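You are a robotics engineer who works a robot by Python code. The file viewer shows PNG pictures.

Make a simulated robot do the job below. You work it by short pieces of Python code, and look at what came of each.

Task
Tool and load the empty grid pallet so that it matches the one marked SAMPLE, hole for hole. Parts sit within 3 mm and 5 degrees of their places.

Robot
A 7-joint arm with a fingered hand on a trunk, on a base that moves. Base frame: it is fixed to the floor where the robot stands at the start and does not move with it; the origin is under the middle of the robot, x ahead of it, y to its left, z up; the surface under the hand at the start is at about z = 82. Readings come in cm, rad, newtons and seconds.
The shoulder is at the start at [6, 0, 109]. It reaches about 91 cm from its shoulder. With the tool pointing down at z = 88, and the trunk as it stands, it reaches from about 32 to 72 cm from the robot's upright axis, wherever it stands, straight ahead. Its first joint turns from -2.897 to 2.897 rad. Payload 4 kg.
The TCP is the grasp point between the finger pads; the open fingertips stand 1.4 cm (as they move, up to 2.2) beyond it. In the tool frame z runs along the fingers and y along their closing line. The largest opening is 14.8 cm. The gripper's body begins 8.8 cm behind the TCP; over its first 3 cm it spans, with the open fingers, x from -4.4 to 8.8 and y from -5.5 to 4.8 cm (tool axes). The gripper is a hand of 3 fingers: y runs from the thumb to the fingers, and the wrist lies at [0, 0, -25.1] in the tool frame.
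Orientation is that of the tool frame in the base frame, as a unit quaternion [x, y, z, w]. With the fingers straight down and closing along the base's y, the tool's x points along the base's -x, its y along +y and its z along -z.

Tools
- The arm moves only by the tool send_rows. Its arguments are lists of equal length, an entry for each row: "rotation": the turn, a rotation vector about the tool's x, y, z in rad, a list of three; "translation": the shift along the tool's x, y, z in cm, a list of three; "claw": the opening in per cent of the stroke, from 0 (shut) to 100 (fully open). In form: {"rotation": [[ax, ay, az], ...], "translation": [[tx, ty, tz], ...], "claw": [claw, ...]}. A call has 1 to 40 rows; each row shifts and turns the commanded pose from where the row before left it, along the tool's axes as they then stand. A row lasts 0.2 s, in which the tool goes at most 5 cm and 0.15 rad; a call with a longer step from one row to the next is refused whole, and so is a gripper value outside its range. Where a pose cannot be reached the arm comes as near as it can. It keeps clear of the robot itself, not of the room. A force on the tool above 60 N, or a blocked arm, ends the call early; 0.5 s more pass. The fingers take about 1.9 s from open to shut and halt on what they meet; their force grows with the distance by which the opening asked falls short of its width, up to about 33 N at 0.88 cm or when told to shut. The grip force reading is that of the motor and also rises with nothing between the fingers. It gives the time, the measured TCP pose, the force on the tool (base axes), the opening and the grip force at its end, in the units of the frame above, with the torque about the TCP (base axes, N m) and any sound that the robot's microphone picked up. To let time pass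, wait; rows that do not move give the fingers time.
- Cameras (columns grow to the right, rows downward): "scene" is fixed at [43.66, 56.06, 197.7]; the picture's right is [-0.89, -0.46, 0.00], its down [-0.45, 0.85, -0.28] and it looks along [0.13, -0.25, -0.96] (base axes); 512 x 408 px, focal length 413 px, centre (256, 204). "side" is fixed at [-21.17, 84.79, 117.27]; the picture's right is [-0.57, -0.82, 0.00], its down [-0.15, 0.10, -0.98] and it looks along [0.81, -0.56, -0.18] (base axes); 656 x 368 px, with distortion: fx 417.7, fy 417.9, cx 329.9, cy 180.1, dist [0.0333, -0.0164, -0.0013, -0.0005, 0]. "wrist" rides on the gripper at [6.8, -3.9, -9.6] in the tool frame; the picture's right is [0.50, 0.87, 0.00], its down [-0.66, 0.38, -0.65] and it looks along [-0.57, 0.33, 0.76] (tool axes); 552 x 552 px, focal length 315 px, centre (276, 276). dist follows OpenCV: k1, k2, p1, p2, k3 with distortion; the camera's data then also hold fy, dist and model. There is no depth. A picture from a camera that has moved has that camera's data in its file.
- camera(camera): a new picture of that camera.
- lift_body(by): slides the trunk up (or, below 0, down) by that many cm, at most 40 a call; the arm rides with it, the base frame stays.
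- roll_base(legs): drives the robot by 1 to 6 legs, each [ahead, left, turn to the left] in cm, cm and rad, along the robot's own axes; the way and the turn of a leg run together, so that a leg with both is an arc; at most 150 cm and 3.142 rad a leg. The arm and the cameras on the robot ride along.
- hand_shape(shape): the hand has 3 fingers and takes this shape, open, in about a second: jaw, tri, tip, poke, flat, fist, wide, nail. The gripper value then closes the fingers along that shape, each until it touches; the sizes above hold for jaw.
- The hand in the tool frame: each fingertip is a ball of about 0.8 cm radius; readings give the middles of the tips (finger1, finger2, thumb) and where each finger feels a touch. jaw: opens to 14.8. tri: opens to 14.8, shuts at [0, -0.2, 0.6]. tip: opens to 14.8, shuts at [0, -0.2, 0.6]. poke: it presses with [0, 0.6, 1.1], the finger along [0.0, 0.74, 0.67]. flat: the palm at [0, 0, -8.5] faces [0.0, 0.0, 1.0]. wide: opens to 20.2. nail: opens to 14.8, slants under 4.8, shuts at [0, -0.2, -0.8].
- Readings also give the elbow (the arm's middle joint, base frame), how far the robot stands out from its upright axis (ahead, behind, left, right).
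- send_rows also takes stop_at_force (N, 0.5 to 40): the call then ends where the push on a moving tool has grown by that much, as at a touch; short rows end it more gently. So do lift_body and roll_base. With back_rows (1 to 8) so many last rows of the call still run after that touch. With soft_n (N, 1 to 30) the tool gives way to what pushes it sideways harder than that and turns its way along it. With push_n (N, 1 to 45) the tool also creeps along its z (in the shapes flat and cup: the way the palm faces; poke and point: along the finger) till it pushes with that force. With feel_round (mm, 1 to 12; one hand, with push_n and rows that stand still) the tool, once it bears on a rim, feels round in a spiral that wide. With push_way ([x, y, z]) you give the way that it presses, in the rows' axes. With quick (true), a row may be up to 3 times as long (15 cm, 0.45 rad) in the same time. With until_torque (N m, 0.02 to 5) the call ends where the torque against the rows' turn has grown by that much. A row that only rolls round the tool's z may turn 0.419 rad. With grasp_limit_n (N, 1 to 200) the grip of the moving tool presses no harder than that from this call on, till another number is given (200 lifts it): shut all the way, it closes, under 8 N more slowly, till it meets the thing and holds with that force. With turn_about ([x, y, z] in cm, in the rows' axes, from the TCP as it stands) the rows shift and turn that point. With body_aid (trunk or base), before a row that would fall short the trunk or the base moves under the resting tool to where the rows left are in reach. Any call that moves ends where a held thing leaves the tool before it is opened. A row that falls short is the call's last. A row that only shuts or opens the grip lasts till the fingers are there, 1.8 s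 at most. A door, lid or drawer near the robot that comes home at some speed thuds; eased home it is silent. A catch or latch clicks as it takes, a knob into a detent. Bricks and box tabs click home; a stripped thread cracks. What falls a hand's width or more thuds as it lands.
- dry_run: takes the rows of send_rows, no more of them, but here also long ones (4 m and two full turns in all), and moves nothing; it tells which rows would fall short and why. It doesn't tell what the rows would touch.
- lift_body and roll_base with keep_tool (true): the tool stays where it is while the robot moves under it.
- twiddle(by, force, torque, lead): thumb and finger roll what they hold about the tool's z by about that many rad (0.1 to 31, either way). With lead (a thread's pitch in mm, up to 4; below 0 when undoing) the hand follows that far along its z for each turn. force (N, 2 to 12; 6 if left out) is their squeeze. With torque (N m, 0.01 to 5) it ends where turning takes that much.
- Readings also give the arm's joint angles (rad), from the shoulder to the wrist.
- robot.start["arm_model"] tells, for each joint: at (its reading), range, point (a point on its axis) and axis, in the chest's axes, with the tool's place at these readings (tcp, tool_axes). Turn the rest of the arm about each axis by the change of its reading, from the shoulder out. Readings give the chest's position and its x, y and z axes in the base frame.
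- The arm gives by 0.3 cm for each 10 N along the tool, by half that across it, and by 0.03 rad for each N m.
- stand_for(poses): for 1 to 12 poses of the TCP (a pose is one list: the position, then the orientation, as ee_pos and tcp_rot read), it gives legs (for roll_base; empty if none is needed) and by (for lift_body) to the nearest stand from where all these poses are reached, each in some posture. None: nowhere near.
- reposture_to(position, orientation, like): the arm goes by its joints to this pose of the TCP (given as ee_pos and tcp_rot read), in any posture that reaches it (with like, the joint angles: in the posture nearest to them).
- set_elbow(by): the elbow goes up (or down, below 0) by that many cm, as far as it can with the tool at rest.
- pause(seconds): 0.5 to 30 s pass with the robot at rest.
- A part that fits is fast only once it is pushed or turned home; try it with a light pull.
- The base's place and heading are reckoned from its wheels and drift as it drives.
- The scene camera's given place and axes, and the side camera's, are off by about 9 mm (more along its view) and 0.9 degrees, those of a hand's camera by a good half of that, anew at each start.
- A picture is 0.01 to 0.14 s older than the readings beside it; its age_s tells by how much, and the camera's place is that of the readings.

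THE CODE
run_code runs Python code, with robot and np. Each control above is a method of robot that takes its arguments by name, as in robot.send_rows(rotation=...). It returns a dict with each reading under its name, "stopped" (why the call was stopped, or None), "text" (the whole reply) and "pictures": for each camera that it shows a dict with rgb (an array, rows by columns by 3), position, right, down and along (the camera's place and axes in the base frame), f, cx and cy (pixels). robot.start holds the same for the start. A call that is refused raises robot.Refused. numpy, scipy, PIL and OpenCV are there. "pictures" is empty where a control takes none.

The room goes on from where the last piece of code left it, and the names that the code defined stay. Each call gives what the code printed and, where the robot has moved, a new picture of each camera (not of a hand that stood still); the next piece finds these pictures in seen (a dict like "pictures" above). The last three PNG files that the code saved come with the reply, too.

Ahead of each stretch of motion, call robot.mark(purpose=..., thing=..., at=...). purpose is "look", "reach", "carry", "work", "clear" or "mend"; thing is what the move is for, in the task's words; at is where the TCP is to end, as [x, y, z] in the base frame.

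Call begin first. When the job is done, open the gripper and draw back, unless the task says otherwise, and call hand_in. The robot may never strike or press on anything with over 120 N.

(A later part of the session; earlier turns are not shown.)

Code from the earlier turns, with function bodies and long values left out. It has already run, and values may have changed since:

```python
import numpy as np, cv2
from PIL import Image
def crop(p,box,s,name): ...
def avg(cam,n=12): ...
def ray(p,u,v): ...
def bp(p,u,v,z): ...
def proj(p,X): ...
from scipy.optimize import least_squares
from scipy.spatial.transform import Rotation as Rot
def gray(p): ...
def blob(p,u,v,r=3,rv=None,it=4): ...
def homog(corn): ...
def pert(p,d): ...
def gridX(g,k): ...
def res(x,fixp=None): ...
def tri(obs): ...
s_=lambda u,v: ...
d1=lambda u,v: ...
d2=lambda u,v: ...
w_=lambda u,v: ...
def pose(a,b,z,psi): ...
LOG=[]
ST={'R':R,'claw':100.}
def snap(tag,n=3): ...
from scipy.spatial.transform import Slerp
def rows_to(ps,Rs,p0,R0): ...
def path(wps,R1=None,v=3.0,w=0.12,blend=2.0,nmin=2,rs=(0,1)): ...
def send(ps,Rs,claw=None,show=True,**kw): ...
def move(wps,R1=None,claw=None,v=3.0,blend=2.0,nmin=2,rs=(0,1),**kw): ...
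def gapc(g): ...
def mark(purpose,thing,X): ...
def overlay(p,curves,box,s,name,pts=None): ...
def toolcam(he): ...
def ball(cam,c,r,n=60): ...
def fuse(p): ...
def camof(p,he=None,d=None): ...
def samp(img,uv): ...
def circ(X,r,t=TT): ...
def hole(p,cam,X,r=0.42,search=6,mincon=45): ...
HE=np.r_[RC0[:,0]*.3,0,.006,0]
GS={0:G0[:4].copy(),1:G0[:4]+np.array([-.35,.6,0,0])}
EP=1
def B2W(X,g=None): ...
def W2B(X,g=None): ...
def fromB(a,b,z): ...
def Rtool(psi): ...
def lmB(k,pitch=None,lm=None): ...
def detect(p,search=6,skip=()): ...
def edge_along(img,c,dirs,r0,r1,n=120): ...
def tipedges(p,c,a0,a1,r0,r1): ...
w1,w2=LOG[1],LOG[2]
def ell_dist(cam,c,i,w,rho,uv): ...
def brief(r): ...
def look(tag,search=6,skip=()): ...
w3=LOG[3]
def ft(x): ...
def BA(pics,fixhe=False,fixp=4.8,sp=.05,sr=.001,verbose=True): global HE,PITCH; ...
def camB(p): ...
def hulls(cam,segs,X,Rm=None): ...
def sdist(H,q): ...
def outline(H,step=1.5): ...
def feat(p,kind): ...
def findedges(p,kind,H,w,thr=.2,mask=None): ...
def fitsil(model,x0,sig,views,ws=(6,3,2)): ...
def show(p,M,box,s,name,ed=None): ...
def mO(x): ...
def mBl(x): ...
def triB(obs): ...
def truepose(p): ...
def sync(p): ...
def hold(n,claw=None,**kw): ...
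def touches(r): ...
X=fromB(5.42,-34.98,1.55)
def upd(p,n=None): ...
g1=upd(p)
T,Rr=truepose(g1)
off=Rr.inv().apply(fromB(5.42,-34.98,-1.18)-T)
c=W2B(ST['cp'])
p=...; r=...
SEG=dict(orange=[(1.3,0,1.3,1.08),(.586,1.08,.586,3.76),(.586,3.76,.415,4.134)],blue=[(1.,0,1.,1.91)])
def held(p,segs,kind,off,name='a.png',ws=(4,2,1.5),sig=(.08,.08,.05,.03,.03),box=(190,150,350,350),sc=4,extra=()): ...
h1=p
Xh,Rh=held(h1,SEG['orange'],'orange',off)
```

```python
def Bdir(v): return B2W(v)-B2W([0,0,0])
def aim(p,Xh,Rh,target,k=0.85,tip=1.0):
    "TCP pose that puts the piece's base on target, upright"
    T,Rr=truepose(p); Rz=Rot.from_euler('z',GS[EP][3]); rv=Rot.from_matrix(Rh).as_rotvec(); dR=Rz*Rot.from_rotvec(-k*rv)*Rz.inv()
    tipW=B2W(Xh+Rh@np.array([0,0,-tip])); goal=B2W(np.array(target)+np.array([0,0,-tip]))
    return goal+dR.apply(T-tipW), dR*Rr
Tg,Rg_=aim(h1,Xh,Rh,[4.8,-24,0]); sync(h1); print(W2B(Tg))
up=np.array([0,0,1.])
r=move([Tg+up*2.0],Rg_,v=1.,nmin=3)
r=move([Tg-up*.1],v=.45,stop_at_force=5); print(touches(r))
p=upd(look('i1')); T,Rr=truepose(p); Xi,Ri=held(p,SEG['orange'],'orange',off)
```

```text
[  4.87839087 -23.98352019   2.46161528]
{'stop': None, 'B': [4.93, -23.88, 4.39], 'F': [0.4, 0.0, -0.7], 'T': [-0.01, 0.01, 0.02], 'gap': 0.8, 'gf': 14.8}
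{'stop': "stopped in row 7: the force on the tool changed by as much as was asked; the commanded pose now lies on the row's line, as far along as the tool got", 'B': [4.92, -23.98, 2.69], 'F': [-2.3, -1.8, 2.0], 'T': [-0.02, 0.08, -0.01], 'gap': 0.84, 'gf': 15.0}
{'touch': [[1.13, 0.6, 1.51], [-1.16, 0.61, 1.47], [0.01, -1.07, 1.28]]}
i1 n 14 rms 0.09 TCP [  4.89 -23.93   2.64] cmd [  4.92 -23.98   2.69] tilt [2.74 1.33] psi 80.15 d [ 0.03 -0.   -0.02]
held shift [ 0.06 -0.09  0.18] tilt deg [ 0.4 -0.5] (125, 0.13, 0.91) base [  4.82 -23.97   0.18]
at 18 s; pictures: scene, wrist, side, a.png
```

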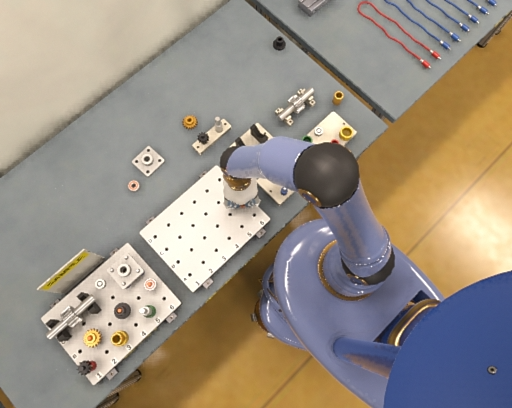

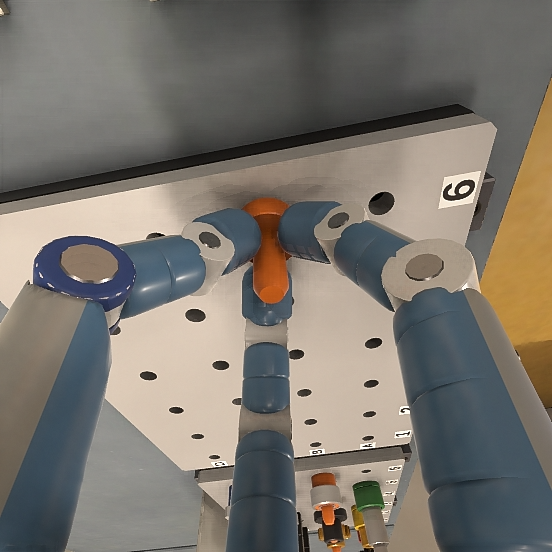

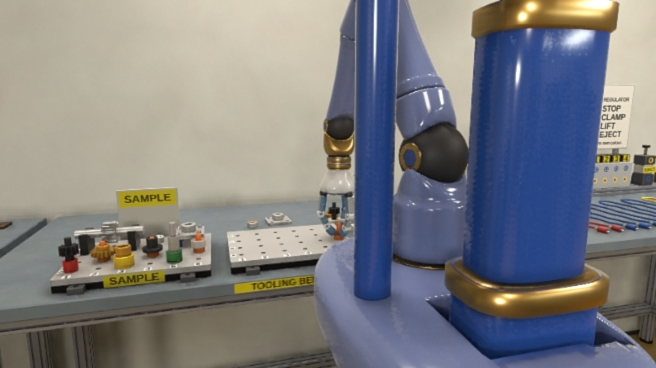

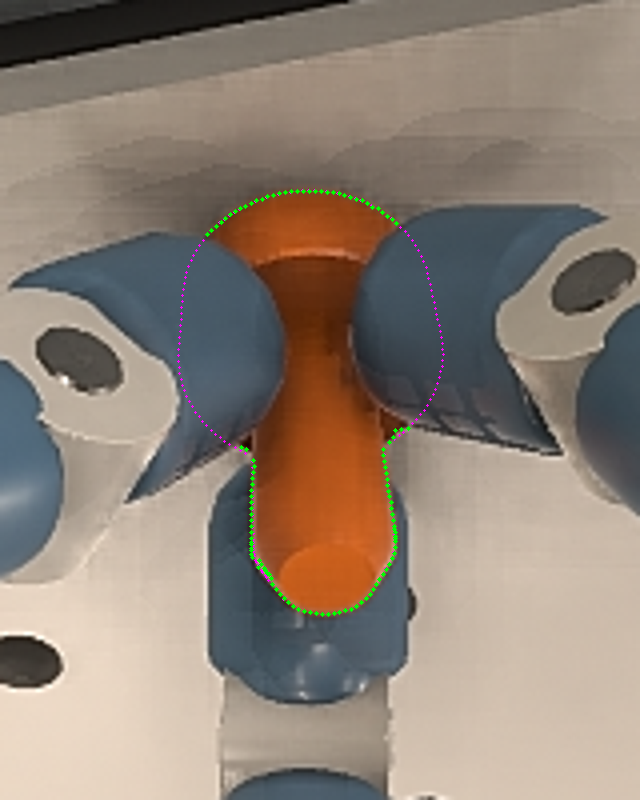

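```python
sync(p); mark('work','orange locating pin',ST['cp']-up*.2)
r=move([ST['cp']-up*.35],v=.12,nmin=4,stop_at_force=9)
mark('clear','orange locating pin',fromB(4.8,-24,7))
r=hold(1,gapc(3.0))
c=W2B(ST['cp'])
mark('reach','second orange locating pin',fromB(5.42,-40.18,1.6))
r=move([fromB(4.8,-24,7.2),fromB(5.42,-40.18,7.2),fromB(5.42,-40.18,5.5)],Rtool(70),v=3,blend=1.5)
p=upd(look('a2'))
m=lambda x:[(SEG['orange'],x,None,'orange')]
x,st,ed=fitsil(m,[4.8,-24,0],[.3,.3,.3],[(p,[0])]); print(x.round(2),st); show(p,m(x),(180,60,420,400),3,'a.png',ed[0])
x,st,ed=fitsil(m,[5.42,-40.18,-1.18],[.3,.3,.3],[(p,[0])]); print(x.round(2),st)
```

```text
{'stop': "stopped in row 4: the force on the tool changed by as much as was asked; the commanded pose now lies on the row's line, as far along as the tool got", 'B': [4.93, -23.97, 2.69], 'F': [-3.1, -2.3, 2.3], 'T': [-0.01, 0.04, 0.04], 'gap': 0.84, 'gf': 14.9}
{'stop': None, 'B': [4.94, -23.96, 2.67], 'F': [-0.2, -0.7, -0.6], 'T': [0.0, 0.03, 0.03], 'gap': 3.05, 'gf': 0.0}
{'stop': None, 'B': [5.61, -40.03, 5.32], 'F': [-0.2, 0.0, 0.7], 'T': [0.03, 0.02, 0.02], 'gap': 2.97, 'gf': 0.1}
a2 n 15 rms 0.08 TCP [  5.51 -39.99   5.3 ] cmd [  5.42 -40.18   5.5 ] tilt [ 0.3  -0.25] psi 70.11 d [-0.03  0.   -0.02]
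[  4.84 -23.92   0.01] (116, 0.1, 0.95)
[  5.41 -40.18  -1.18] (158, 0.14, 0.99)
at 23 s; pictures: scene, wrist, side, a.png
```

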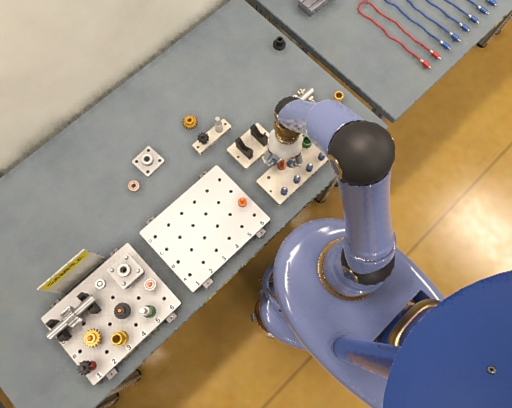

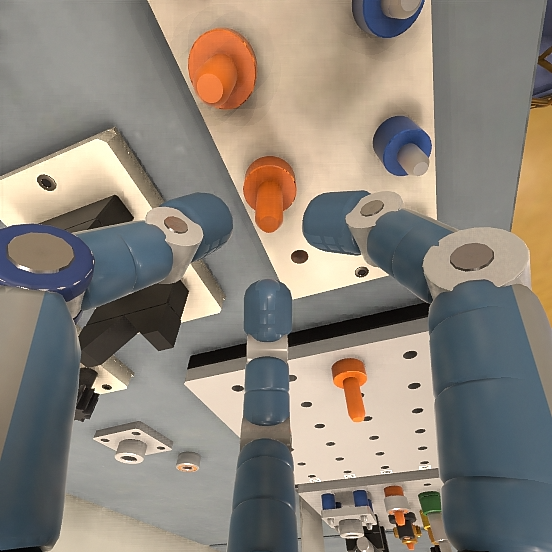

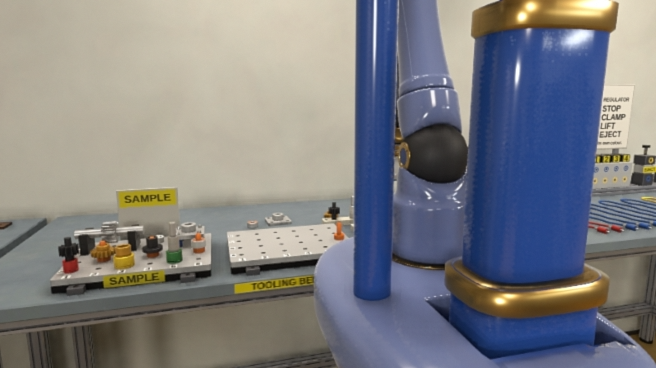

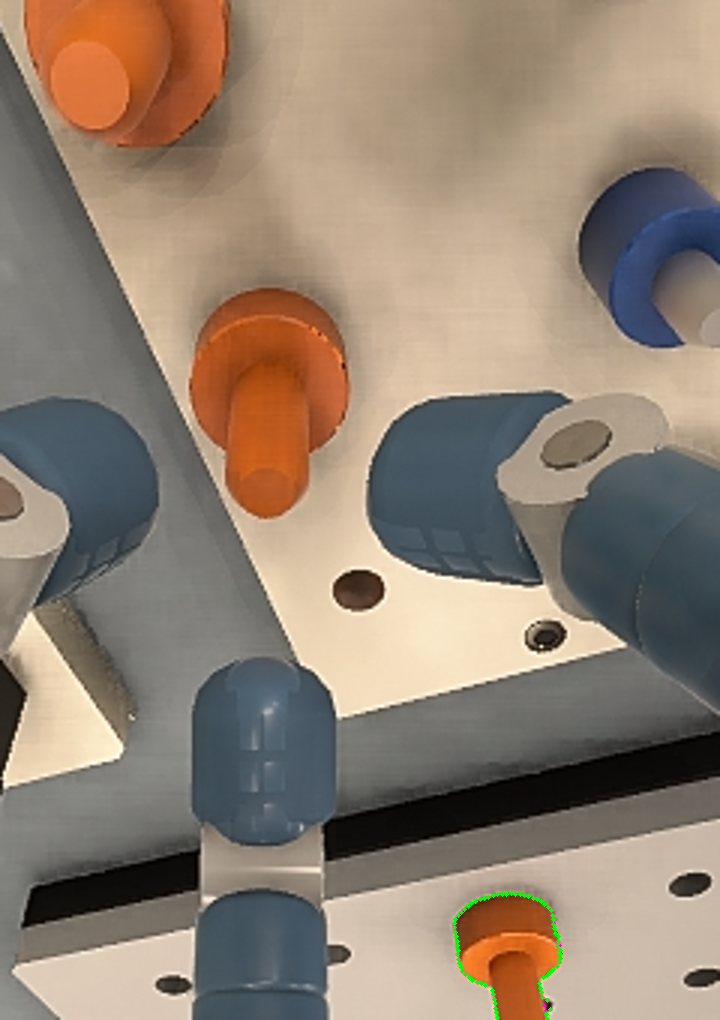

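```python
a2=p; i1=LOG[-2]
BA(LOG,verbose=2)
show(g1,[(SEG['orange'],np.array([5.42,-34.98,-1.18]),None,'')],(225,185,315,315),6,'a.png')
show(i1,[(SEG['orange'],np.array([4.8,-24,0]),None,'')],(225,185,315,315),6,'b.png')
Image.fromarray(np.hstack([np.array(Image.open('a.png')),np.array(Image.open('b.png'))])).save('a.png')
import os; os.remove('b.png')
```

```text
HE [-0.5274, 0.6398, 0.6758, 0.0045, 0.003, -0.0038] pitch 4.8 {0: [62.7986, 51.4739, 84.8979, -0.3277], 1: [62.6207, 51.6729, 84.8207, -0.3244]}
w0 17 rms 0.11 [ 0.  0. -0.] [ 0.3 -0.1  0. ]
w1 16 rms 0.07 [-0.    0.    0.02] [ 0.3 -0.  -0.5]
w2 8 rms 0.06 [-0.01 -0.    0.04] [-0.3  0.3 -0.2]
w3 14 rms 0.06 [ 0.05  0.   -0.02] [-0.5  0.4 -0.7]
g1 16 rms 0.05 [-0.04  0.01  0.01] [ 0.  -0.3  0.9]
h1 15 rms 0.1 [-0.02 -0.04 -0.03] [-0.8  0.8  0.3]
i1 14 rms 0.09 [ 0.03  0.01 -0.01] [-0.2 -0.5 -0.5]
a2 15 rms 0.08 [-0.    0.01 -0.  ] [ 1.1 -0.9  1. ]
at 23 s; pictures: a.png
```

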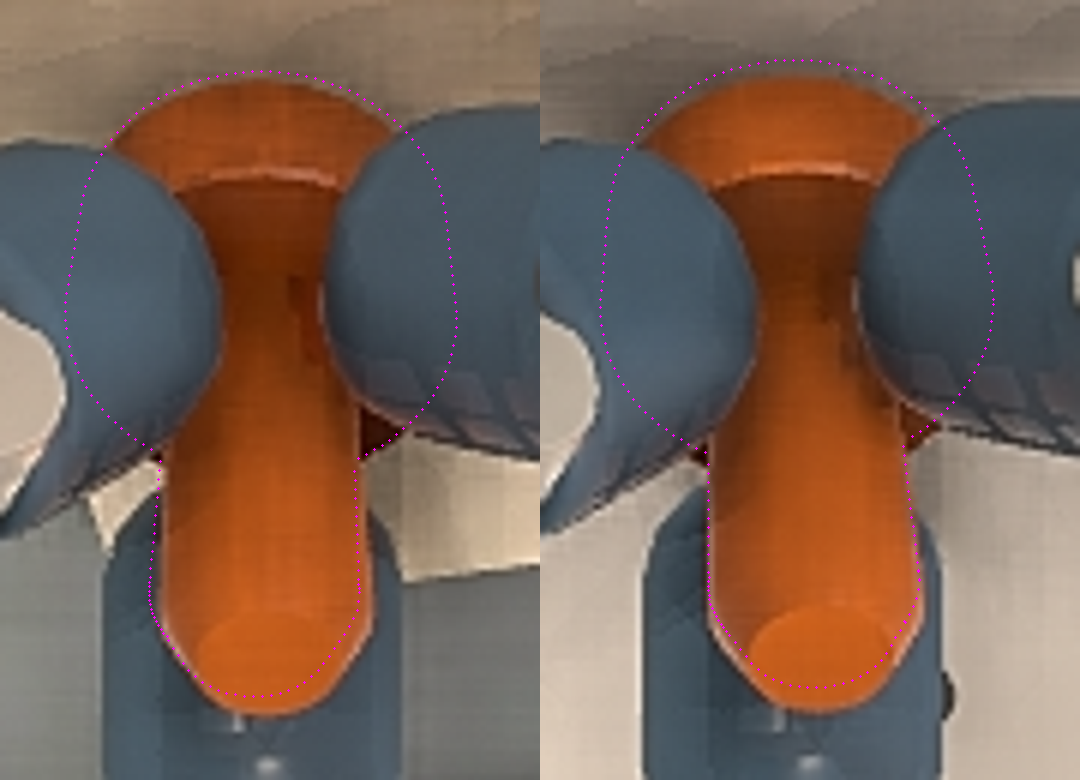

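```python
tc=toolcam(HE)
def onx(uv,x=1.05):
    d=ray(tc,*uv); return (tc['position']+d*(x-tc['position'][0])/d[0]).round(2)
for n,a,b in [('gap.8',(210.5,240),(87,263)),('gap3.2',(172,223),(35,250)),('gap5',(139.5,212),(-3,247))]: print(n,onx(a),onx(b))
print(onx((5,150)))
# V blocks
print(triB([(w1,(210+137/4,170+288/4)),(a2,(46,182))]))
crop(a2,(0,110,260,480),3.2,'a.png'); crop(w2,(110,160,300,400),4.5,'b.png')
```

```text
gap.8 [ 1.05 -2.34 -1.58] [ 1.05 -4.55 -4.03]
gap3.2 [ 1.05 -3.44 -1.6 ] [ 1.05 -5.39 -4.18]
gap5 [ 1.05 -4.26 -1.74] [ 1.05 -5.86 -4.42]
[ 1.05 -7.31 -1.67]
(array([ 16.1228532 , -44.05255654,  -1.05891367]), [0.07, 0.19])
at 23 s; pictures: a.png, b.png
```

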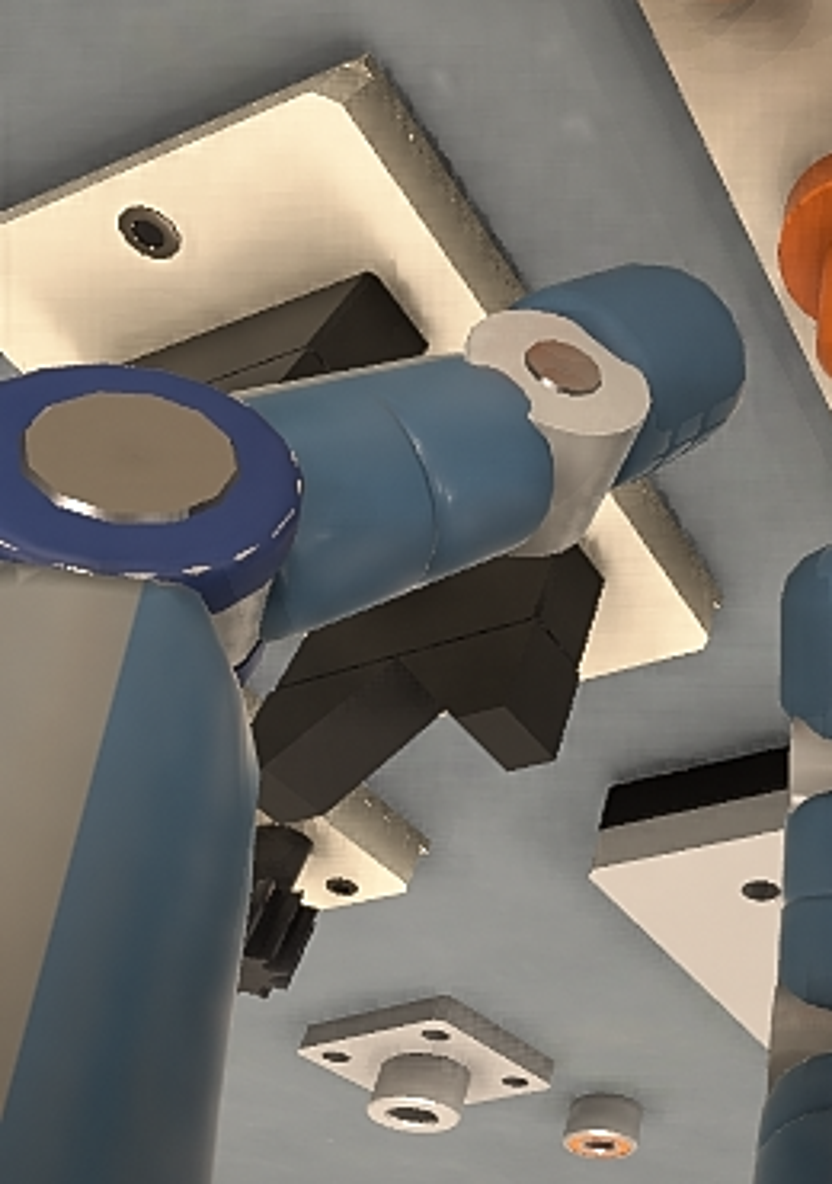

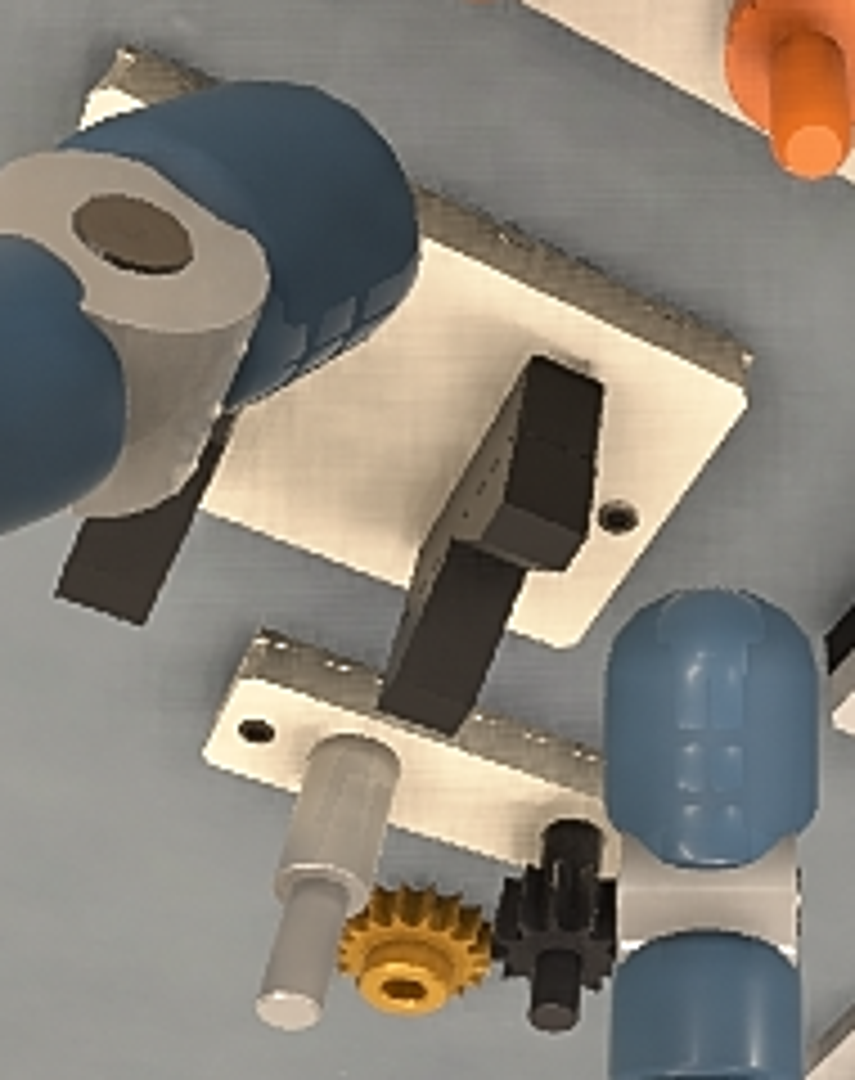

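```python
SEG.update(green=[(1.58,0,1.58,2.2)],red=[(1.32,0,1.32,2.2)],yellow=[(2.0,0,2.0,2.2)],white=[(1.3,0,1.3,1.38)])
CYL=dict(orange=[(1.3,1.15),(.6,4.15)],blue=[(1,1.9),(.45,3.55)],green=[(1.6,2.2)],red=[(1.32,2.2)],yellow=[(2.05,2.2)],white=[(1.3,1.4)])
OBS={}
def put(name,kind,a,b,z): OBS[name]=[(a,b,r,z+h) for r,h in CYL[kind]]
def putV(name,a,b,z): OBS[name]=[(a+d,b,.95,z+min(4.4,2.4+abs(d))) for d in np.linspace(-2.7,2.7,9)]
RK={'o2':(5.42,-40.18),'o3':(5.42,-45.39),'green':(5.41,-50.59),'white':(5.41,-55.8),'red':(-.79,-55.8),'yellow':(-.79,-61.0),**{'b%d'%(i+1):(-.79,-34.98-5.2*i) for i in range(4)}}
KIND={k:('orange' if k[0]=='o' else 'blue' if k[0]=='b' else k) for k in list(RK)+['o1']}
for k,(a,b) in RK.items(): put(k,KIND[k],a,b,-1.18)
put('o1','orange',4.8,-24,0); putV('v1',16.1,-35.6,-1.18); putV('v2',16.1,-41.5,-1.18)
OBS['shaft']=[(16,b,.9,1.8) for b in np.arange(-63.5,-49.9,1)]+[(16+d,-57,1.5,3.1) for d in(-1,0,1)]+[(16+d,b,1,.8) for d in(-2.4,-1.2,1.2,2.4) for b in(-52.3,-61.8)]
OBS['bush']=[(9.1,-68.4,1.45,1.1)]; OBS['step']=[(26.7,-35,1,3.2),(26.7,-35,.6,5.6)]; OBS['pinion']=[(26.7,-29,1.8,3.1),(26.7,-29,.5,4.3)]
def clearance(X,psi,rt,skip=()):
    prof=np.array([[rt,-.6],[rt+1.05,1.6],[3.75+.66*rt,4.2],[4,8.5]]); t=np.linspace(0,3,25); pr=np.c_[np.interp(t,range(4),prof[:,0]),np.interp(t,range(4),prof[:,1])]
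    pts=np.vstack([np.c_[X[0]+pr[:,0]*np.cos(a),X[1]+pr[:,0]*np.sin(a),X[2]+pr[:,1]] for a in np.radians(psi+np.array([0,120,240]))]); rad=np.tile(np.where(t<.2,.95,1.1),3)
    C=np.array([c for k,v in OBS.items() if k not in skip for c in v])
    dr=np.hypot(pts[:,None,0]-C[:,0],pts[:,None,1]-C[:,1])-C[:,2]; dz=pts[:,None,2]-C[:,3]
    d=np.where((dr<0)&(dz<0),np.maximum(dr,dz),np.hypot(np.clip(dr,0,None),np.clip(dz,0,None)))-rad[:,None]; return float(d.min())
def cltab(X,gap,skip=()): return {s:round(clearance(X,s,gap/2+.8,skip),1) for s in range(-30,91,10)}
def GH(r,c): return np.array(['ABCD'.index(r)*4.8,-(c-1)*4.8,0.])
print(cltab([5.42,-40.18,1.5],3.0,['o2'])); print(cltab(GH('B',2)+[0,0,2.7],3.0))
CUR={}
def seefit(p,segs,kind,X,sig=(.3,.3,.01),name=None):
    m=lambda x:[(segs,x,None,kind)]; x,st,ed=fitsil(m,X,sig,[(p,[0])],(5,2.5,1.5))
    if name:
        c=proj(camB(p),x+[0,0,1])[0].astype(int); show(p,m(x),(c[0]-70,c[1]-70,c[0]+70,c[1]+70),4,name,ed[0])
    return x,st
def grasp(name,thing,X,gh,psi,force=15,segs=None,kind=None,p=None,down=None,v=1.2):
    "from the hover pose: X = piece's base (bench frame), gh = fingertip height over it"
    p=p or upd(look('a_'+name)); X=np.array(X,float)
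    if segs is not None:
        x,st=seefit(p,segs,kind,X); print('seen at',x.round(2),st)
        if st[2]>.6 and np.linalg.norm(x[:2]-X[:2])<.35: X=x
    sync(p); Tg=B2W(X+[0,0,gh+.6+.05]); mark('reach',thing,Tg)
    r=move([Tg],Rtool(psi),v=v,stop_at_force=5)
    if r['stopped']: return None
    r=hold(1,0,grasp_limit_n=force); print(r['fingertips'],touches(r))
    g=upd(look('g_'+name)); T,Rr=truepose(g); off=Rr.inv().apply(B2W(X)-T); print('off',off.round(2))
    CUR.update(name=name,thing=thing,off=off,g=g,segs=segs,kind=kind,X=X); OBS.pop(name,None); return g
def carry(target,psi,zsafe,hover=2.4,pull=1.8,via=(),blend=1.5):
    off=CUR['off']; target=np.array(target,float); CUR['target']=target; c=W2B(ST['cp'])
    mark('carry',CUR['thing'],B2W(target+[0,0,off[2]]))
    r=move([ST['cp']+up*pull],v=1.0,stop_at_force=15) if pull else None
    if r and r['stopped']: return None
    zs=zsafe+off[2]
    r=move([fromB(c[0],c[1],zs)]+[fromB(a,b,zs) for a,b in via]+[fromB(target[0],target[1],zs),B2W(target+[0,0,off[2]+hover])],Rtool(psi),v=3.2,blend=blend,rs=(.1,.92))
    h=upd(look('h_'+CUR['name'])); CUR['h']=h; return h
grasp('o2','second orange locating pin',[5.42,-40.18,-1.18],2.1,70,segs=SEG['orange'],kind='orange',p=upd(a2))
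h=carry(GH('B',2),70,6.0)
Xg,Rg=held(CUR['g'],SEG['orange'],'orange',CUR['off'],None,sig=(.08,.08,.01,.03,.03))
Xh,Rh=held(h,SEG['orange'],'orange',CUR['off'],sig=(.08,.08,.01,.03,.03),sc=3)
```

```text
{-30: 2.2, -20: 2.0, -10: 1.7, 0: 1.1, 10: 0.6, 20: 0.2, 30: 0.0, 40: 0.2, 50: 0.6, 60: 1.1, 70: 1.4, 80: 1.7, 90: 2.2}
{-30: 15.6, -20: 14.9, -10: 14.1, 0: 13.4, 10: 12.9, 20: 12.6, 30: 12.5, 40: 12.6, 50: 12.9, 60: 13.4, 70: 14.1, 80: 14.9, 90: 15.6}
a2 n 15 rms 0.08 TCP [  5.53 -40.01   5.29] cmd [  5.42 -40.22   5.48] tilt [ 0.3  -0.23] psi 69.97 d [-0.    0.01 -0.  ]
seen at [  5.41 -40.18  -1.18] (158, 0.14, 0.99)
{'stop': None, 'B': [5.37, -40.42, 1.78], 'F': [-1.1, -1.0, 0.4], 'T': [-0.03, 0.03, 0.02], 'gap': 2.97, 'gf': 0.1}
{'stop': None, 'B': [5.39, -40.42, 1.79], 'F': [0.0, 0.2, 0.0], 'T': [-0.01, 0.02, -0.01], 'gap': 0.48, 'gf': 10.2}
[[0.96, 0.62, 0.58], [-1.11, 0.72, 0.58], [0.01, -0.85, 0.62]] {'touch': [[0.47, 0.44, 0.58], [-0.69, 0.48, 0.57], [0.03, -0.38, 0.56]]}
g_o2 n 8 rms 0.09 TCP [  5.36 -40.36   1.71] cmd [  5.41 -40.18   1.57] tilt [-0.19 -0.23] psi 69.93 d [-0.    0.03 -0.04]
off [-0.14  0.12  2.89]
{'stop': None, 'B': [5.36, -40.42, 3.44], 'F': [-0.5, 0.0, 0.9], 'T': [-0.05, 0.0, -0.01], 'gap': 0.5, 'gf': 10.5}
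{'stop': None, 'B': [4.67, -4.87, 5.3], 'F': [-0.4, 0.1, 0.1], 'T': [0.01, 0.0, 0.02], 'gap': 0.46, 'gf': 10.8}
h_o2 n 6 rms 0.13 TCP [ 4.72 -4.89  5.43] cmd [ 4.8  -4.8   5.29] tilt [-0.12 -0.13] psi 69.93 d [ 0.02 -0.07  0.1 ]
held shift [-0.18 -0.13  0.26] tilt deg [ 1.4 -2.2] (113, 0.11, 0.96) base [  5.31 -40.25  -0.92]
held shift [-0.16 -0.03  0.17] tilt deg [-0.   2.2] (105, 0.14, 0.9) base [ 4.51 -4.74  2.72]
at 32 s; pictures: scene, wrist, side, a.png
```

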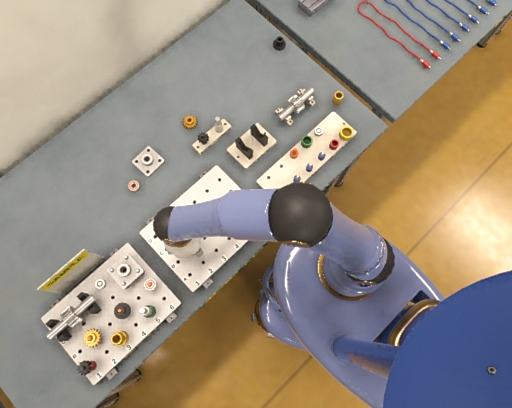

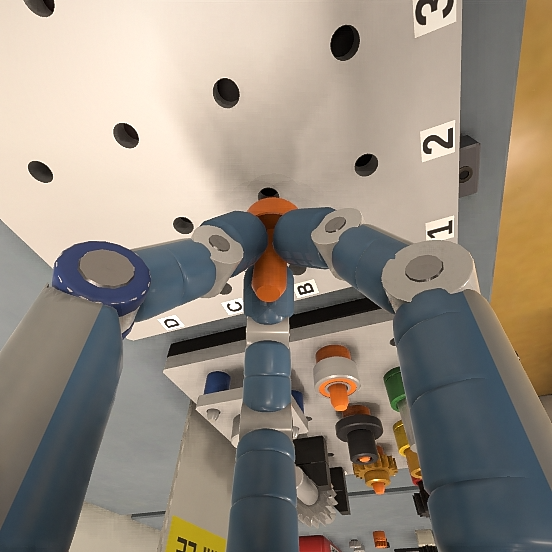

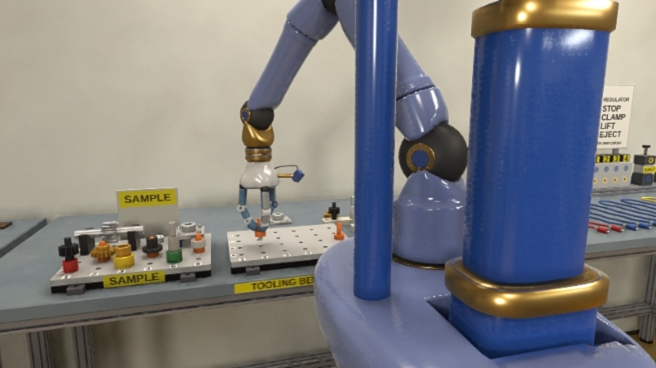

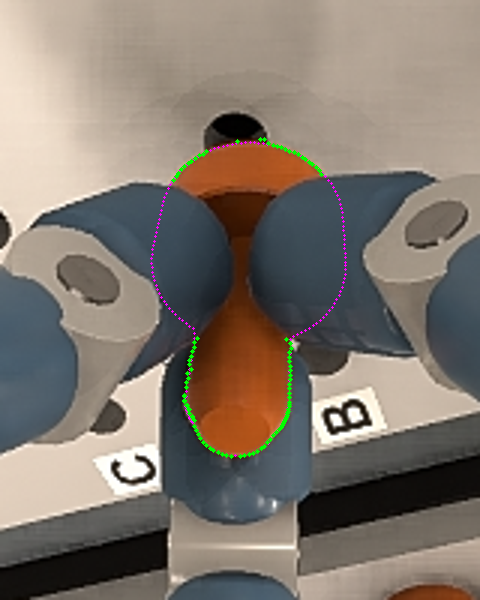

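```python
def fitsil(model,x0,sig,views,ws=(6,3,2),halo=0.):
    x=np.array(x0,float); x0=x.copy(); sig=np.array(sig,float); cams=[camB(p) for p,_ in views]; n=len(x); y=np.zeros(n+1)
    for w in ws:
        M=model(x0+y[:n]*sig); ed=[[findedges(p,M[i][3],hulls(c,*M[i][:3]),w) for i in idx] for (p,idx),c in zip(views,cams)]
        def e_(y):
            M=model(x0+y[:n]*sig); return np.concatenate([sdist(hulls(c,*M[i][:3]),q)-y[n]*halo for (p,idx),c,e in zip(views,cams,ed) for i,q in zip(idx,e) if len(q)])
        def f(y):
            e=e_(y); s=.5 if w<4 else 1.5
            return np.r_[np.sign(e)*np.sqrt(np.log1p((e/s)**2))*s/.6,y]
        y=least_squares(f,y,diff_step=None,max_nfev=20,method='lm').x
    e=e_(y)
    return x0+y[:n]*sig,(len(e),float(np.median(np.abs(e)).round(2)),float((np.abs(e)<.7).mean().round(2)),round(float(y[n]*halo),2)),ed
def held(p,segs,kind,off,name='a.png',ws=(5,2.5,1.5),sig=(.12,.12,.02,.035,.035),box=(190,150,350,350),sc=3,extra=()):
    T,Rr=truepose(p); base=W2B(T+Rr.apply(off)); gh=off[2]-.6
    def m(x):
        Rm=Rot.from_rotvec([x[3],x[4],0]).as_matrix(); X=base+np.array([0,0,gh])+x[:3]-Rm@np.array([0,0,gh])
        return [(segs,X,Rm,kind)]+[(s,X,Rm,k) for s,k in extra]
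    x,st,ed=fitsil(m,np.zeros(5),sig,[(p,list(range(1+len(extra))))],ws,halo=.5); M=m(x)
    if name: show(p,M,box,sc,name,ed[0])
    print('held shift',x[:3].round(2),'tilt deg',np.degrees(x[3:]).round(1),st,'base',M[0][1].round(2))
    return M[0][1],M[0][2]
for q in (g1,h1,i1): held(q,SEG['orange'],'orange',off,None)
held(CUR['g'],SEG['orange'],'orange',CUR['off'],None)
Xh,Rh=held(h,SEG['orange'],'orange',CUR['off'])
crop(h,(150,320,440,552),4,'b.png')
```

```text
held shift [-0.03  0.13  0.  ] tilt deg [-1.2 -1.5] (121, 0.13, 0.95, 0.4) base [  5.47 -34.92  -1.18]
held shift [-0.06  0.16  0.  ] tilt deg [-2.1 -3.3] (112, 0.15, 0.91, 0.41) base [  4.85 -24.09   2.69]
held shift [0.06 0.07 0.  ] tilt deg [-0.6 -0.3] (123, 0.14, 0.95, 0.44) base [  4.84 -23.87  -0.01]
held shift [-0.11  0.05  0.  ] tilt deg [-0.1 -1.7] (108, 0.11, 0.94, 0.4) base [  5.37 -40.13  -1.18]
held shift [-0.12  0.09  0.  ] tilt deg [-1.2  2.6] (98, 0.16, 0.92, 0.21) base [ 4.54 -4.66  2.55]
at 32 s; pictures: a.png, b.png
```

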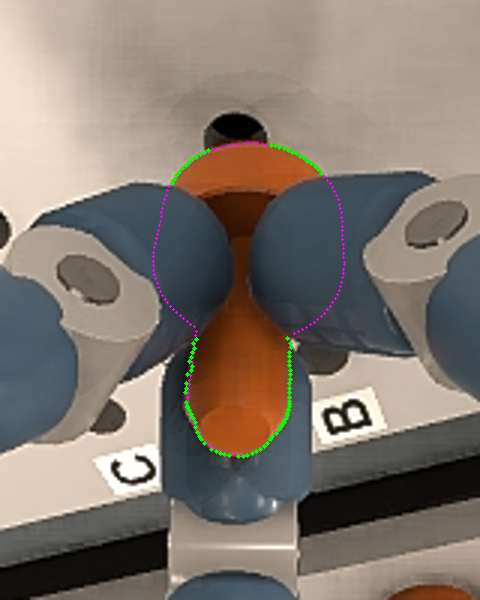

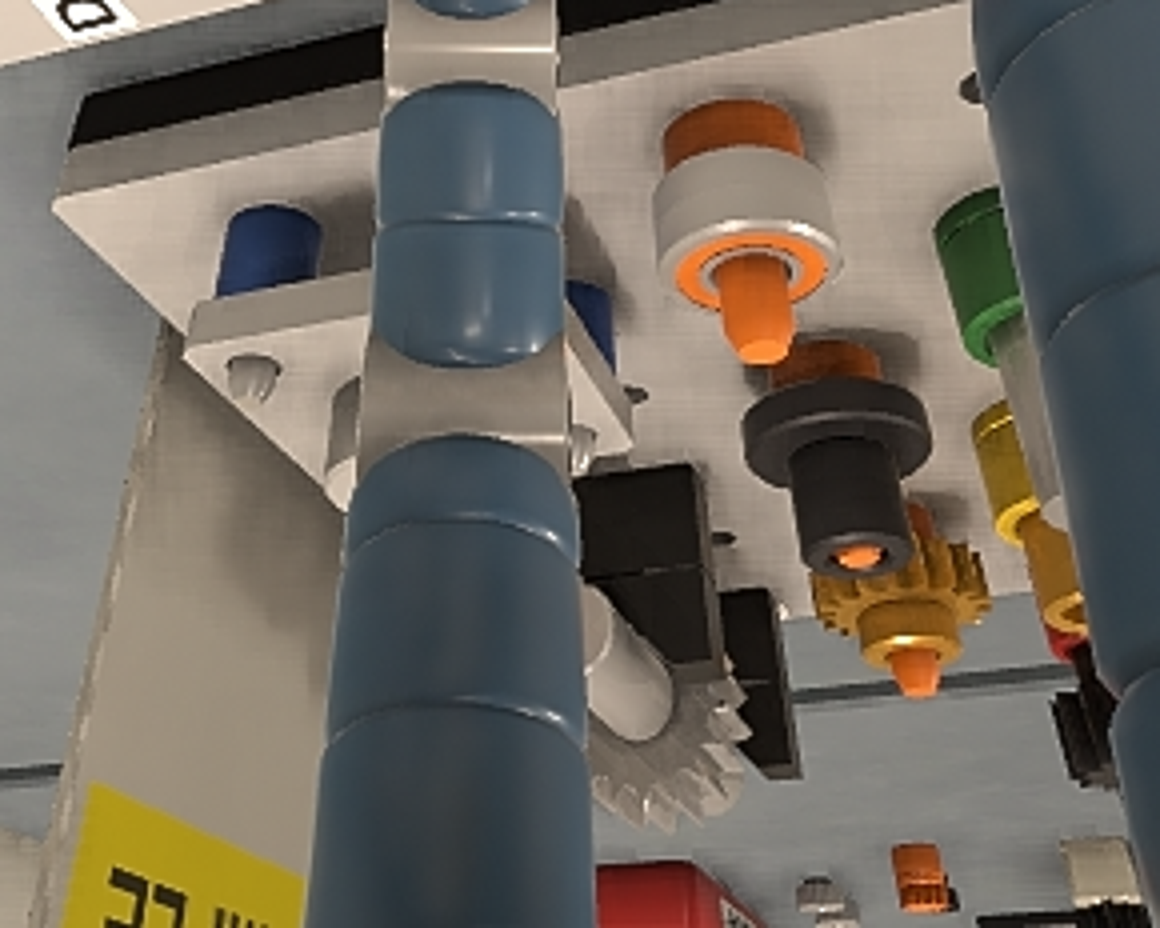

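```python
def sync(p,k=.5):
    T,Rr=truepose(p); ST['cp']=ST['cp']+k*(T-ST['cp']); ST['cR']=Rot.from_rotvec(.3*(Rr*ST['cR'].inv()).as_rotvec())*ST['cR']
def send(ps,Rs,claw=None,show=True,**kw):
    rot,tr=rows_to(ps,Rs,ST['cp'],ST['cR'])
    cl=[float(ST['claw'] if claw is None else claw)]*len(ps) if np.ndim(claw)==0 else [float(c) for c in claw]
    r=robot.send_rows(rotation=rot,translation=tr,claw=cl,**kw)
    ST['R']=r; ST['claw']=cl[-1]; m=np.array(r['ee_pos'])
    if any(k in kw for k in('push_n','soft_n')): ST['cp']=m; ST['cR']=Rs[-1]
    elif r['stopped']:
        P_=np.array([ST['cp']]+list(ps)); t=np.linspace(0,len(ps),len(ps)*50+1); Q=np.c_[[np.interp(t,range(len(P_)),P_[:,k]) for k in range(3)]].T
        i=np.linalg.norm(Q-m,axis=1).argmin(); ST['cR']=Slerp(range(len(P_)),Rot.concatenate([ST['cR']]+list(Rs)))(t[i]); ST['cp']=Q[i]
        if i==len(Q)-1: ST['cp'][2]=m[2]
    else: ST['cp']=ps[-1]; ST['cR']=Rs[-1]
    if show:
        b=brief(r); b['stop']=b['stop'] and b['stop'][:(60 if 'as much as was asked' in b['stop'] else 400)]; print(*b.values(),r.get('sound',''))
    return r
def viewdir(p):
    a=camB(p)['along'].copy(); a[2]=0; return a/np.linalg.norm(a)
def insert(h,Xh,Rh,target,depth=1.3,k=.5,F=7,kt=.85,over=.3,tip=1.0,tol=.15):
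    "lower the held piece; its lowest end is depth under its base"
    Tg,Rg_=aim(h,Xh-.05*viewdir(h),Rh,target,kt,tip); sync(h,k)
    r=move([Tg+up*(depth+.3)],Rg_,v=.8,nmin=3)
    q=upd(look('p_'+CUR['name'])); sync(q,.7)
    e=Tg-ST['cp']; lat=np.hypot(e[0],e[1])
    wp=[Tg+up*(depth+.1),Tg-up*over] if lat>.04 else [Tg-up*over]
    r=move(wp,v=.45,blend=.1,stop_at_force=F)
    i=upd(look('i_'+CUR['name'])); dz=truepose(i)[0][2]-Tg[2]; print('over seat by',round(dz,2),touches(r)); CUR['i']=i
    return dz<tol and bool(r['stopped'] or dz<0.02)
def release(gap,zs,nxt,psi,gap2=None,thing2=None,hov=None,via=(),blend=1.5):
    "open, rise to zs, go on to hover at nxt=(a,b,z)"
    c=W2B(ST['cp']); mark('clear',CUR['thing'],fromB(c[0],c[1],zs)); hold(1,gapc(gap))
    t=CUR['target']
    if CUR['name'] in KIND: put(CUR['name'],KIND[CUR['name']],*t)
    if thing2: mark('reach',thing2,B2W(nxt))
    ps,Rs=path([fromB(c[0],c[1],zs)]+[fromB(a,b,zs) for a,b in via]+[fromB(nxt[0],nxt[1],zs),B2W(nxt)],Rtool(psi),v=3.2,blend=blend,rs=(.12,.95))
    k=next((i for i,q in enumerate(ps) if W2B(q)[2]>zs-.6),0); cl=[gapc(gap)]*k+[gapc(gap2 or gap)]*(len(ps)-k)
    return send(ps,Rs,cl)
ok=insert(h,Xh,Rh,GH('B',2),k=.9); print(ok)
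if ok:
    release(3.0,6.8,(5.42,-45.39,5.5),70,thing2='third orange locating pin')
    a=upd(look('a_o3')); print(seefit(a,SEG['orange'],'orange',GH('B',6),(.3,.3,.3)))
```

```text
None [4.98, -5.07, 4.36] [0.0, -0.2, 0.6] [-0.02, 0.0, -0.02] 0.41 10.4 
p_o2 n 7 rms 0.2 TCP [ 4.94 -5.03  4.41] cmd [ 4.89 -5.03  4.49] tilt [-0.99 -2.36] psi 70.0 d [0.04 0.01 0.03]
None [4.95, -5.09, 2.71] [0.8, 0.2, 5.7] [0.01, -0.01, -0.01] 0.43 15.0 
i_o2 n 8 rms 0.18 TCP [ 4.96 -5.05  2.82] cmd [ 4.89 -5.03  2.59] tilt [-0.96 -2.47] psi 69.98 d [0.04 0.04 0.04]
over seat by -0.06 {'touch': [[0.55, 0.37, 0.59], [-0.6, 0.64, 0.6], [0.06, -0.31, 0.63]]}
True
None [4.95, -5.08, 2.69] [0.2, 0.1, -0.7] [0.02, -0.05, -0.04] 2.98 0.1 
None [5.41, -45.31, 5.56] [-0.3, 0.5, -0.5] [-0.02, 0.02, 0.0] 2.98 0.1 
a_o3 n 15 rms 0.08 TCP [  5.41 -45.43   5.64] cmd [  5.42 -45.39   5.5 ] tilt [ 0.3  -0.08] psi 69.91 d [-0.01 -0.03  0.02]
(array([  4.84782906, -23.89744511,  -0.00137705]), (102, 0.15, 0.98, 0.0))
at 41 s; pictures: scene, wrist, side
```

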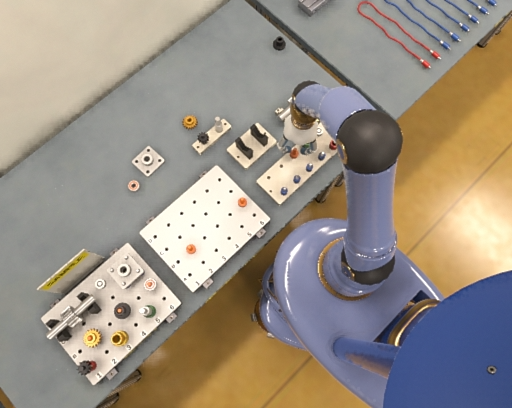

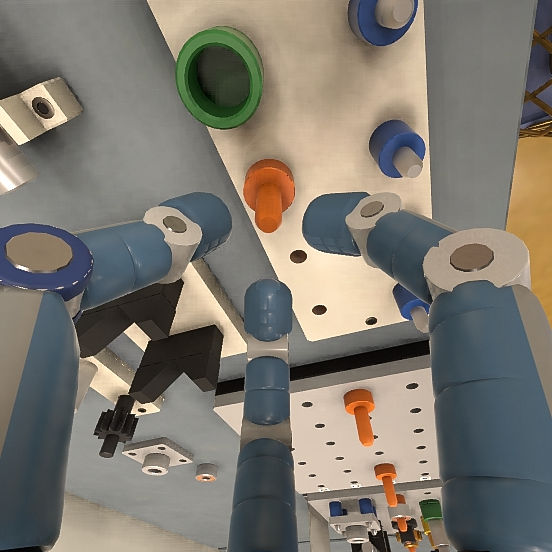

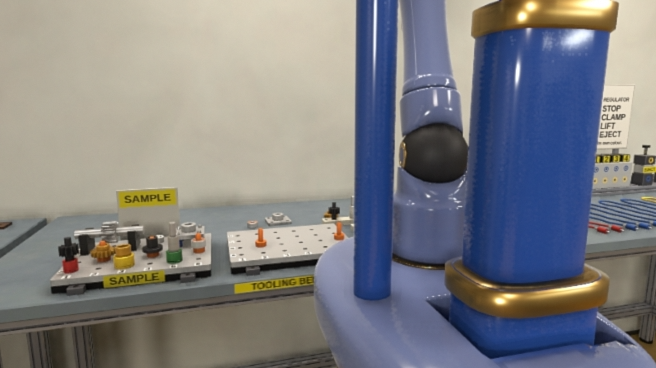

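```python
def grasp(name,thing,X,gh,psi,force=15,segs=None,kind=None,p=None,v=1.2,k=.4,dxy=(0,0)):
    p=p or upd(look('a_'+name)); X=np.array(X,float)
    if segs is not None:
        x,st=seefit(p,segs,kind,X); print('seen at',x.round(2),st)
        if st[2]>.6 and np.linalg.norm(x[:2]-X[:2])<.35: X=x
    sync(p,k); Tg=B2W(X+[dxy[0],dxy[1],gh+.6]); mark('reach',thing,Tg)
    r=move([Tg],Rtool(psi),v=v,stop_at_force=5)
    if r['stopped']: return None
    r=hold(1,0,grasp_limit_n=force); print(r['fingertips'],touches(r))
    g=upd(look('g_'+name)); T,Rr=truepose(g); off=Rr.inv().apply(B2W(X)-T); print('off',off.round(2)); sync(g,.4)
    CUR.update(name=name,thing=thing,off=off,g=g,segs=segs,kind=kind,X=X); OBS.pop(name,None); return g
print(cltab([5.42,-45.39,1.5],3.0,['o3'])); print(cltab([-.79,-34.98,.6],3.4,['b1'])); print(cltab(GH('D',6)+[0,0,1.8],3.4))
g=grasp('o3','third orange locating pin',[5.42,-45.39,-1.18],2.05,70,segs=SEG['orange'],kind='orange',p=a)
h=carry(GH('B',4),70,6.0)
Xh,Rh=held(h,SEG['orange'],'orange',CUR['off'],None)
ok=insert(h,Xh,Rh,GH('B',4)); print(ok)
if ok:
    release(3.0,6.8,(-.79,-34.98,5.0),70,gap2=3.4,thing2='first blue pin')
    a=upd(look('a_b1'))
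    for c in (2,4,6): print(seefit(a,SEG['orange'],'orange',GH('B',c),(.3,.3,.3)))
```

```text
{-30: 1.8, -20: 1.4, -10: 1.0, 0: 0.6, 10: 0.3, 20: 0.1, 30: 0.0, 40: 0.1, 50: 0.3, 60: 0.6, 70: 1.0, 80: 1.4, 90: 1.8}
{-30: 2.4, -20: 1.9, -10: 1.4, 0: 0.9, 10: 0.5, 20: -0.0, 30: -0.2, 40: -0.0, 50: 0.5, 60: 0.9, 70: 1.4, 80: 1.9, 90: 2.4}
{-30: 4.2, -20: 5.0, -10: 5.7, 0: 5.7, 10: 5.2, 20: 4.9, 30: 4.2, 40: 3.6, 50: 3.1, 60: 2.9, 70: 3.1, 80: 3.6, 90: 4.2}
seen at [  5.41 -45.37  -1.18] (156, 0.16, 0.99, 0.0)
None [5.32, -45.34, 1.5] [0.8, 0.2, -0.1] [-0.03, 0.01, -0.01] 2.98 0.2 
None [5.33, -45.34, 1.5] [0.3, -0.3, 1.9] [0.03, 0.0, 0.01] 0.63 11.0 
[[1.11, 0.46, 0.74], [-1.29, 0.75, 0.68], [-0.03, -1.14, 0.61]] {'touch': [[0.89, 0.73, 1.53], [-1.3, 0.48, 1.6], [-0.17, -1.11, 1.2]]}
g_o3 n 4 rms 0.08 TCP [  5.28 -45.35   1.46] cmd [  5.41 -45.37   1.47] tilt [ 0.21 -0.1 ] psi 69.93 d [-0.11  0.04 -0.04]
off [-0.08 -0.11  2.64]
None [5.39, -45.42, 3.23] [-0.3, -0.4, -0.9] [0.03, 0.02, -0.02] 0.63 15.1 
None [5.0, -14.25, 4.95] [0.1, 0.9, -0.2] [0.0, 0.0, -0.04] 0.64 15.4 
h_o3 n 8 rms 0.14 TCP [  5.01 -14.3    5.  ] cmd [  4.8  -14.4    5.04] tilt [-0.04 -0.  ] psi 69.83 d [ 0.02 -0.05  0.05]
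held shift [-0.09  0.19  0.  ] tilt deg [-3.5 -1.6] (111, 0.15, 0.92, 0.29) base [  5.1  -14.27   2.37]
None [4.74, -14.42, 4.07] [-0.1, -0.1, -0.5] [-0.02, 0.01, 0.02] 0.64 14.4 
p_o3 n 7 rms 0.16 TCP [  4.75 -14.4    4.18] cmd [  4.78 -14.51   4.23] tilt [ 2.9  -0.71] psi 69.84 d [0.03 0.05 0.06]
stopped in row 6: the force on the tool changed by as much a [4.93, -14.68, 2.57] [1.2, 1.4, 0.7] [0.07, -0.08, -0.01] 0.67 15.3 
i_o3 n 8 rms 0.2 TCP [  4.75 -14.54   2.68] cmd [  4.78 -14.51   2.57] tilt [ 3.02 -0.88] psi 69.82 d [-0.03  0.11  0.04]
over seat by 0.05 {'touch': [[1.01, 0.72, 1.65], [-1.34, 0.65, 1.62], [-0.19, -1.1, 1.24]]}
True
None [4.76, -14.57, 2.62] [0.2, -0.4, -0.1] [0.01, 0.0, -0.02] 3.17 0.0 
None [-0.99, -35.32, 4.95] [0.1, 0.3, 0.1] [0.02, 0.0, 0.01] 3.5 0.1 
a_b1 n 13 rms 0.07 TCP [ -0.98 -35.26   5.01] cmd [ -0.79 -34.98   5.  ] tilt [-0.01 -0.21] psi 69.92 d [0.02 0.03 0.  ]
(array([ 4.86799587, -4.8074424 ,  0.02756323]), (87, 0.15, 0.99, 0.0))
(array([  4.80841152, -14.43916992,   0.05163238]), (52, 0.13, 1.0, 0.0))
(array([  4.81790987, -23.99539004,   0.05991648]), (62, 0.1, 0.98, 0.0))
at 56 s; pictures: scene, wrist, side
```

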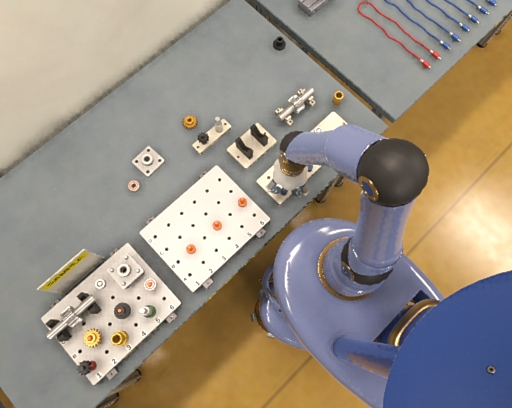

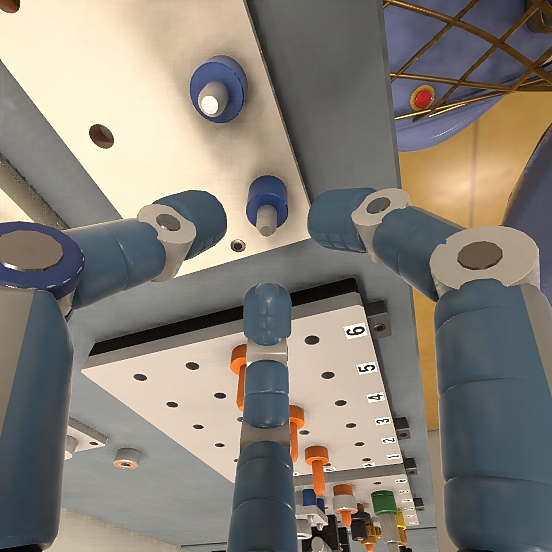

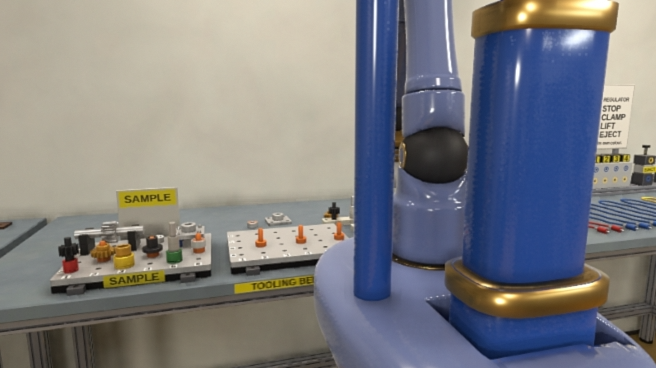

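```python
def mP(x): return [([(x[0],1.9,x[0],x[1]),(x[0],x[1],x[2],x[3])],np.array([-.79,-34.98,-1.18]),None,'any')]
STEEL=[(.44,1.95,.44,3.1),(.44,3.1,.28,3.55)]
g=grasp('b1','first blue pin',[-.79,-34.98,-1.18],1.2,70,segs=SEG['blue'],kind='blue',p=a,k=.6)
h=carry(GH('D',5),70,6.0)
held(g,SEG['blue'],'blue',CUR['off'],'a.png',extra=[(STEEL,'any')],sc=4)
Xh,Rh=held(h,SEG['blue'],'blue',CUR['off'],'b.png',extra=[(STEEL,'any')],sc=4)
Image.fromarray(np.hstack([np.array(Image.open('a.png')),np.array(Image.open('b.png'))])[:600]).save('a.png'); os.remove('b.png')
```

```text
seen at [ -0.79 -34.98  -1.18] (84, 0.12, 0.96, 0.0)
None [-0.63, -34.92, 0.51] [0.7, 0.2, 0.6] [-0.01, 0.0, -0.02] 3.5 0.2 
None [-0.59, -34.94, 0.46] [0.7, -1.3, 0.3] [-0.07, 0.0, -0.02] 1.61 14.8 
[[1.38, 0.79, 0.48], [-1.32, 0.79, 0.53], [-0.05, -1.45, 0.46]] {'touch': [[0.9, 0.65, 0.47], [-0.83, 0.62, 0.49], [-0.03, -0.86, 0.54]]}
g_b1 n 12 rms 0.05 TCP [ -0.71 -34.96   0.45] cmd [ -0.79 -34.98   0.62] tilt [-0.06 -0.2 ] psi 69.95 d [-0.06  0.03  0.04]
off [0.08 0.04 1.63]
None [-0.81, -34.9, 2.48] [-0.7, -0.6, -0.6] [-0.01, 0.0, -0.01] 1.6 14.8 
None [14.61, -19.31, 4.17] [-0.5, 0.0, -1.1] [-0.02, 0.03, -0.02] 1.61 15.1 
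h_b1 n 9 rms 0.2 TCP [ 14.4  -19.32   4.13] cmd [ 14.4  -19.2    4.03] tilt [-0.19  0.16] psi 69.93 d [-0.05 -0.02  0.05]
held shift [ 0.01  0.15 -0.  ] tilt deg [-1.5 -0.1] (152, 0.29, 0.92, 0.23) base [ -0.79 -34.85  -1.18]
held shift [ 0.02  0.17 -0.  ] tilt deg [-1.6  0.9] (156, 0.29, 0.88, 0.21) base [ 14.32 -19.2    2.5 ]
at 64 s; pictures: scene, wrist, side, a.png
```

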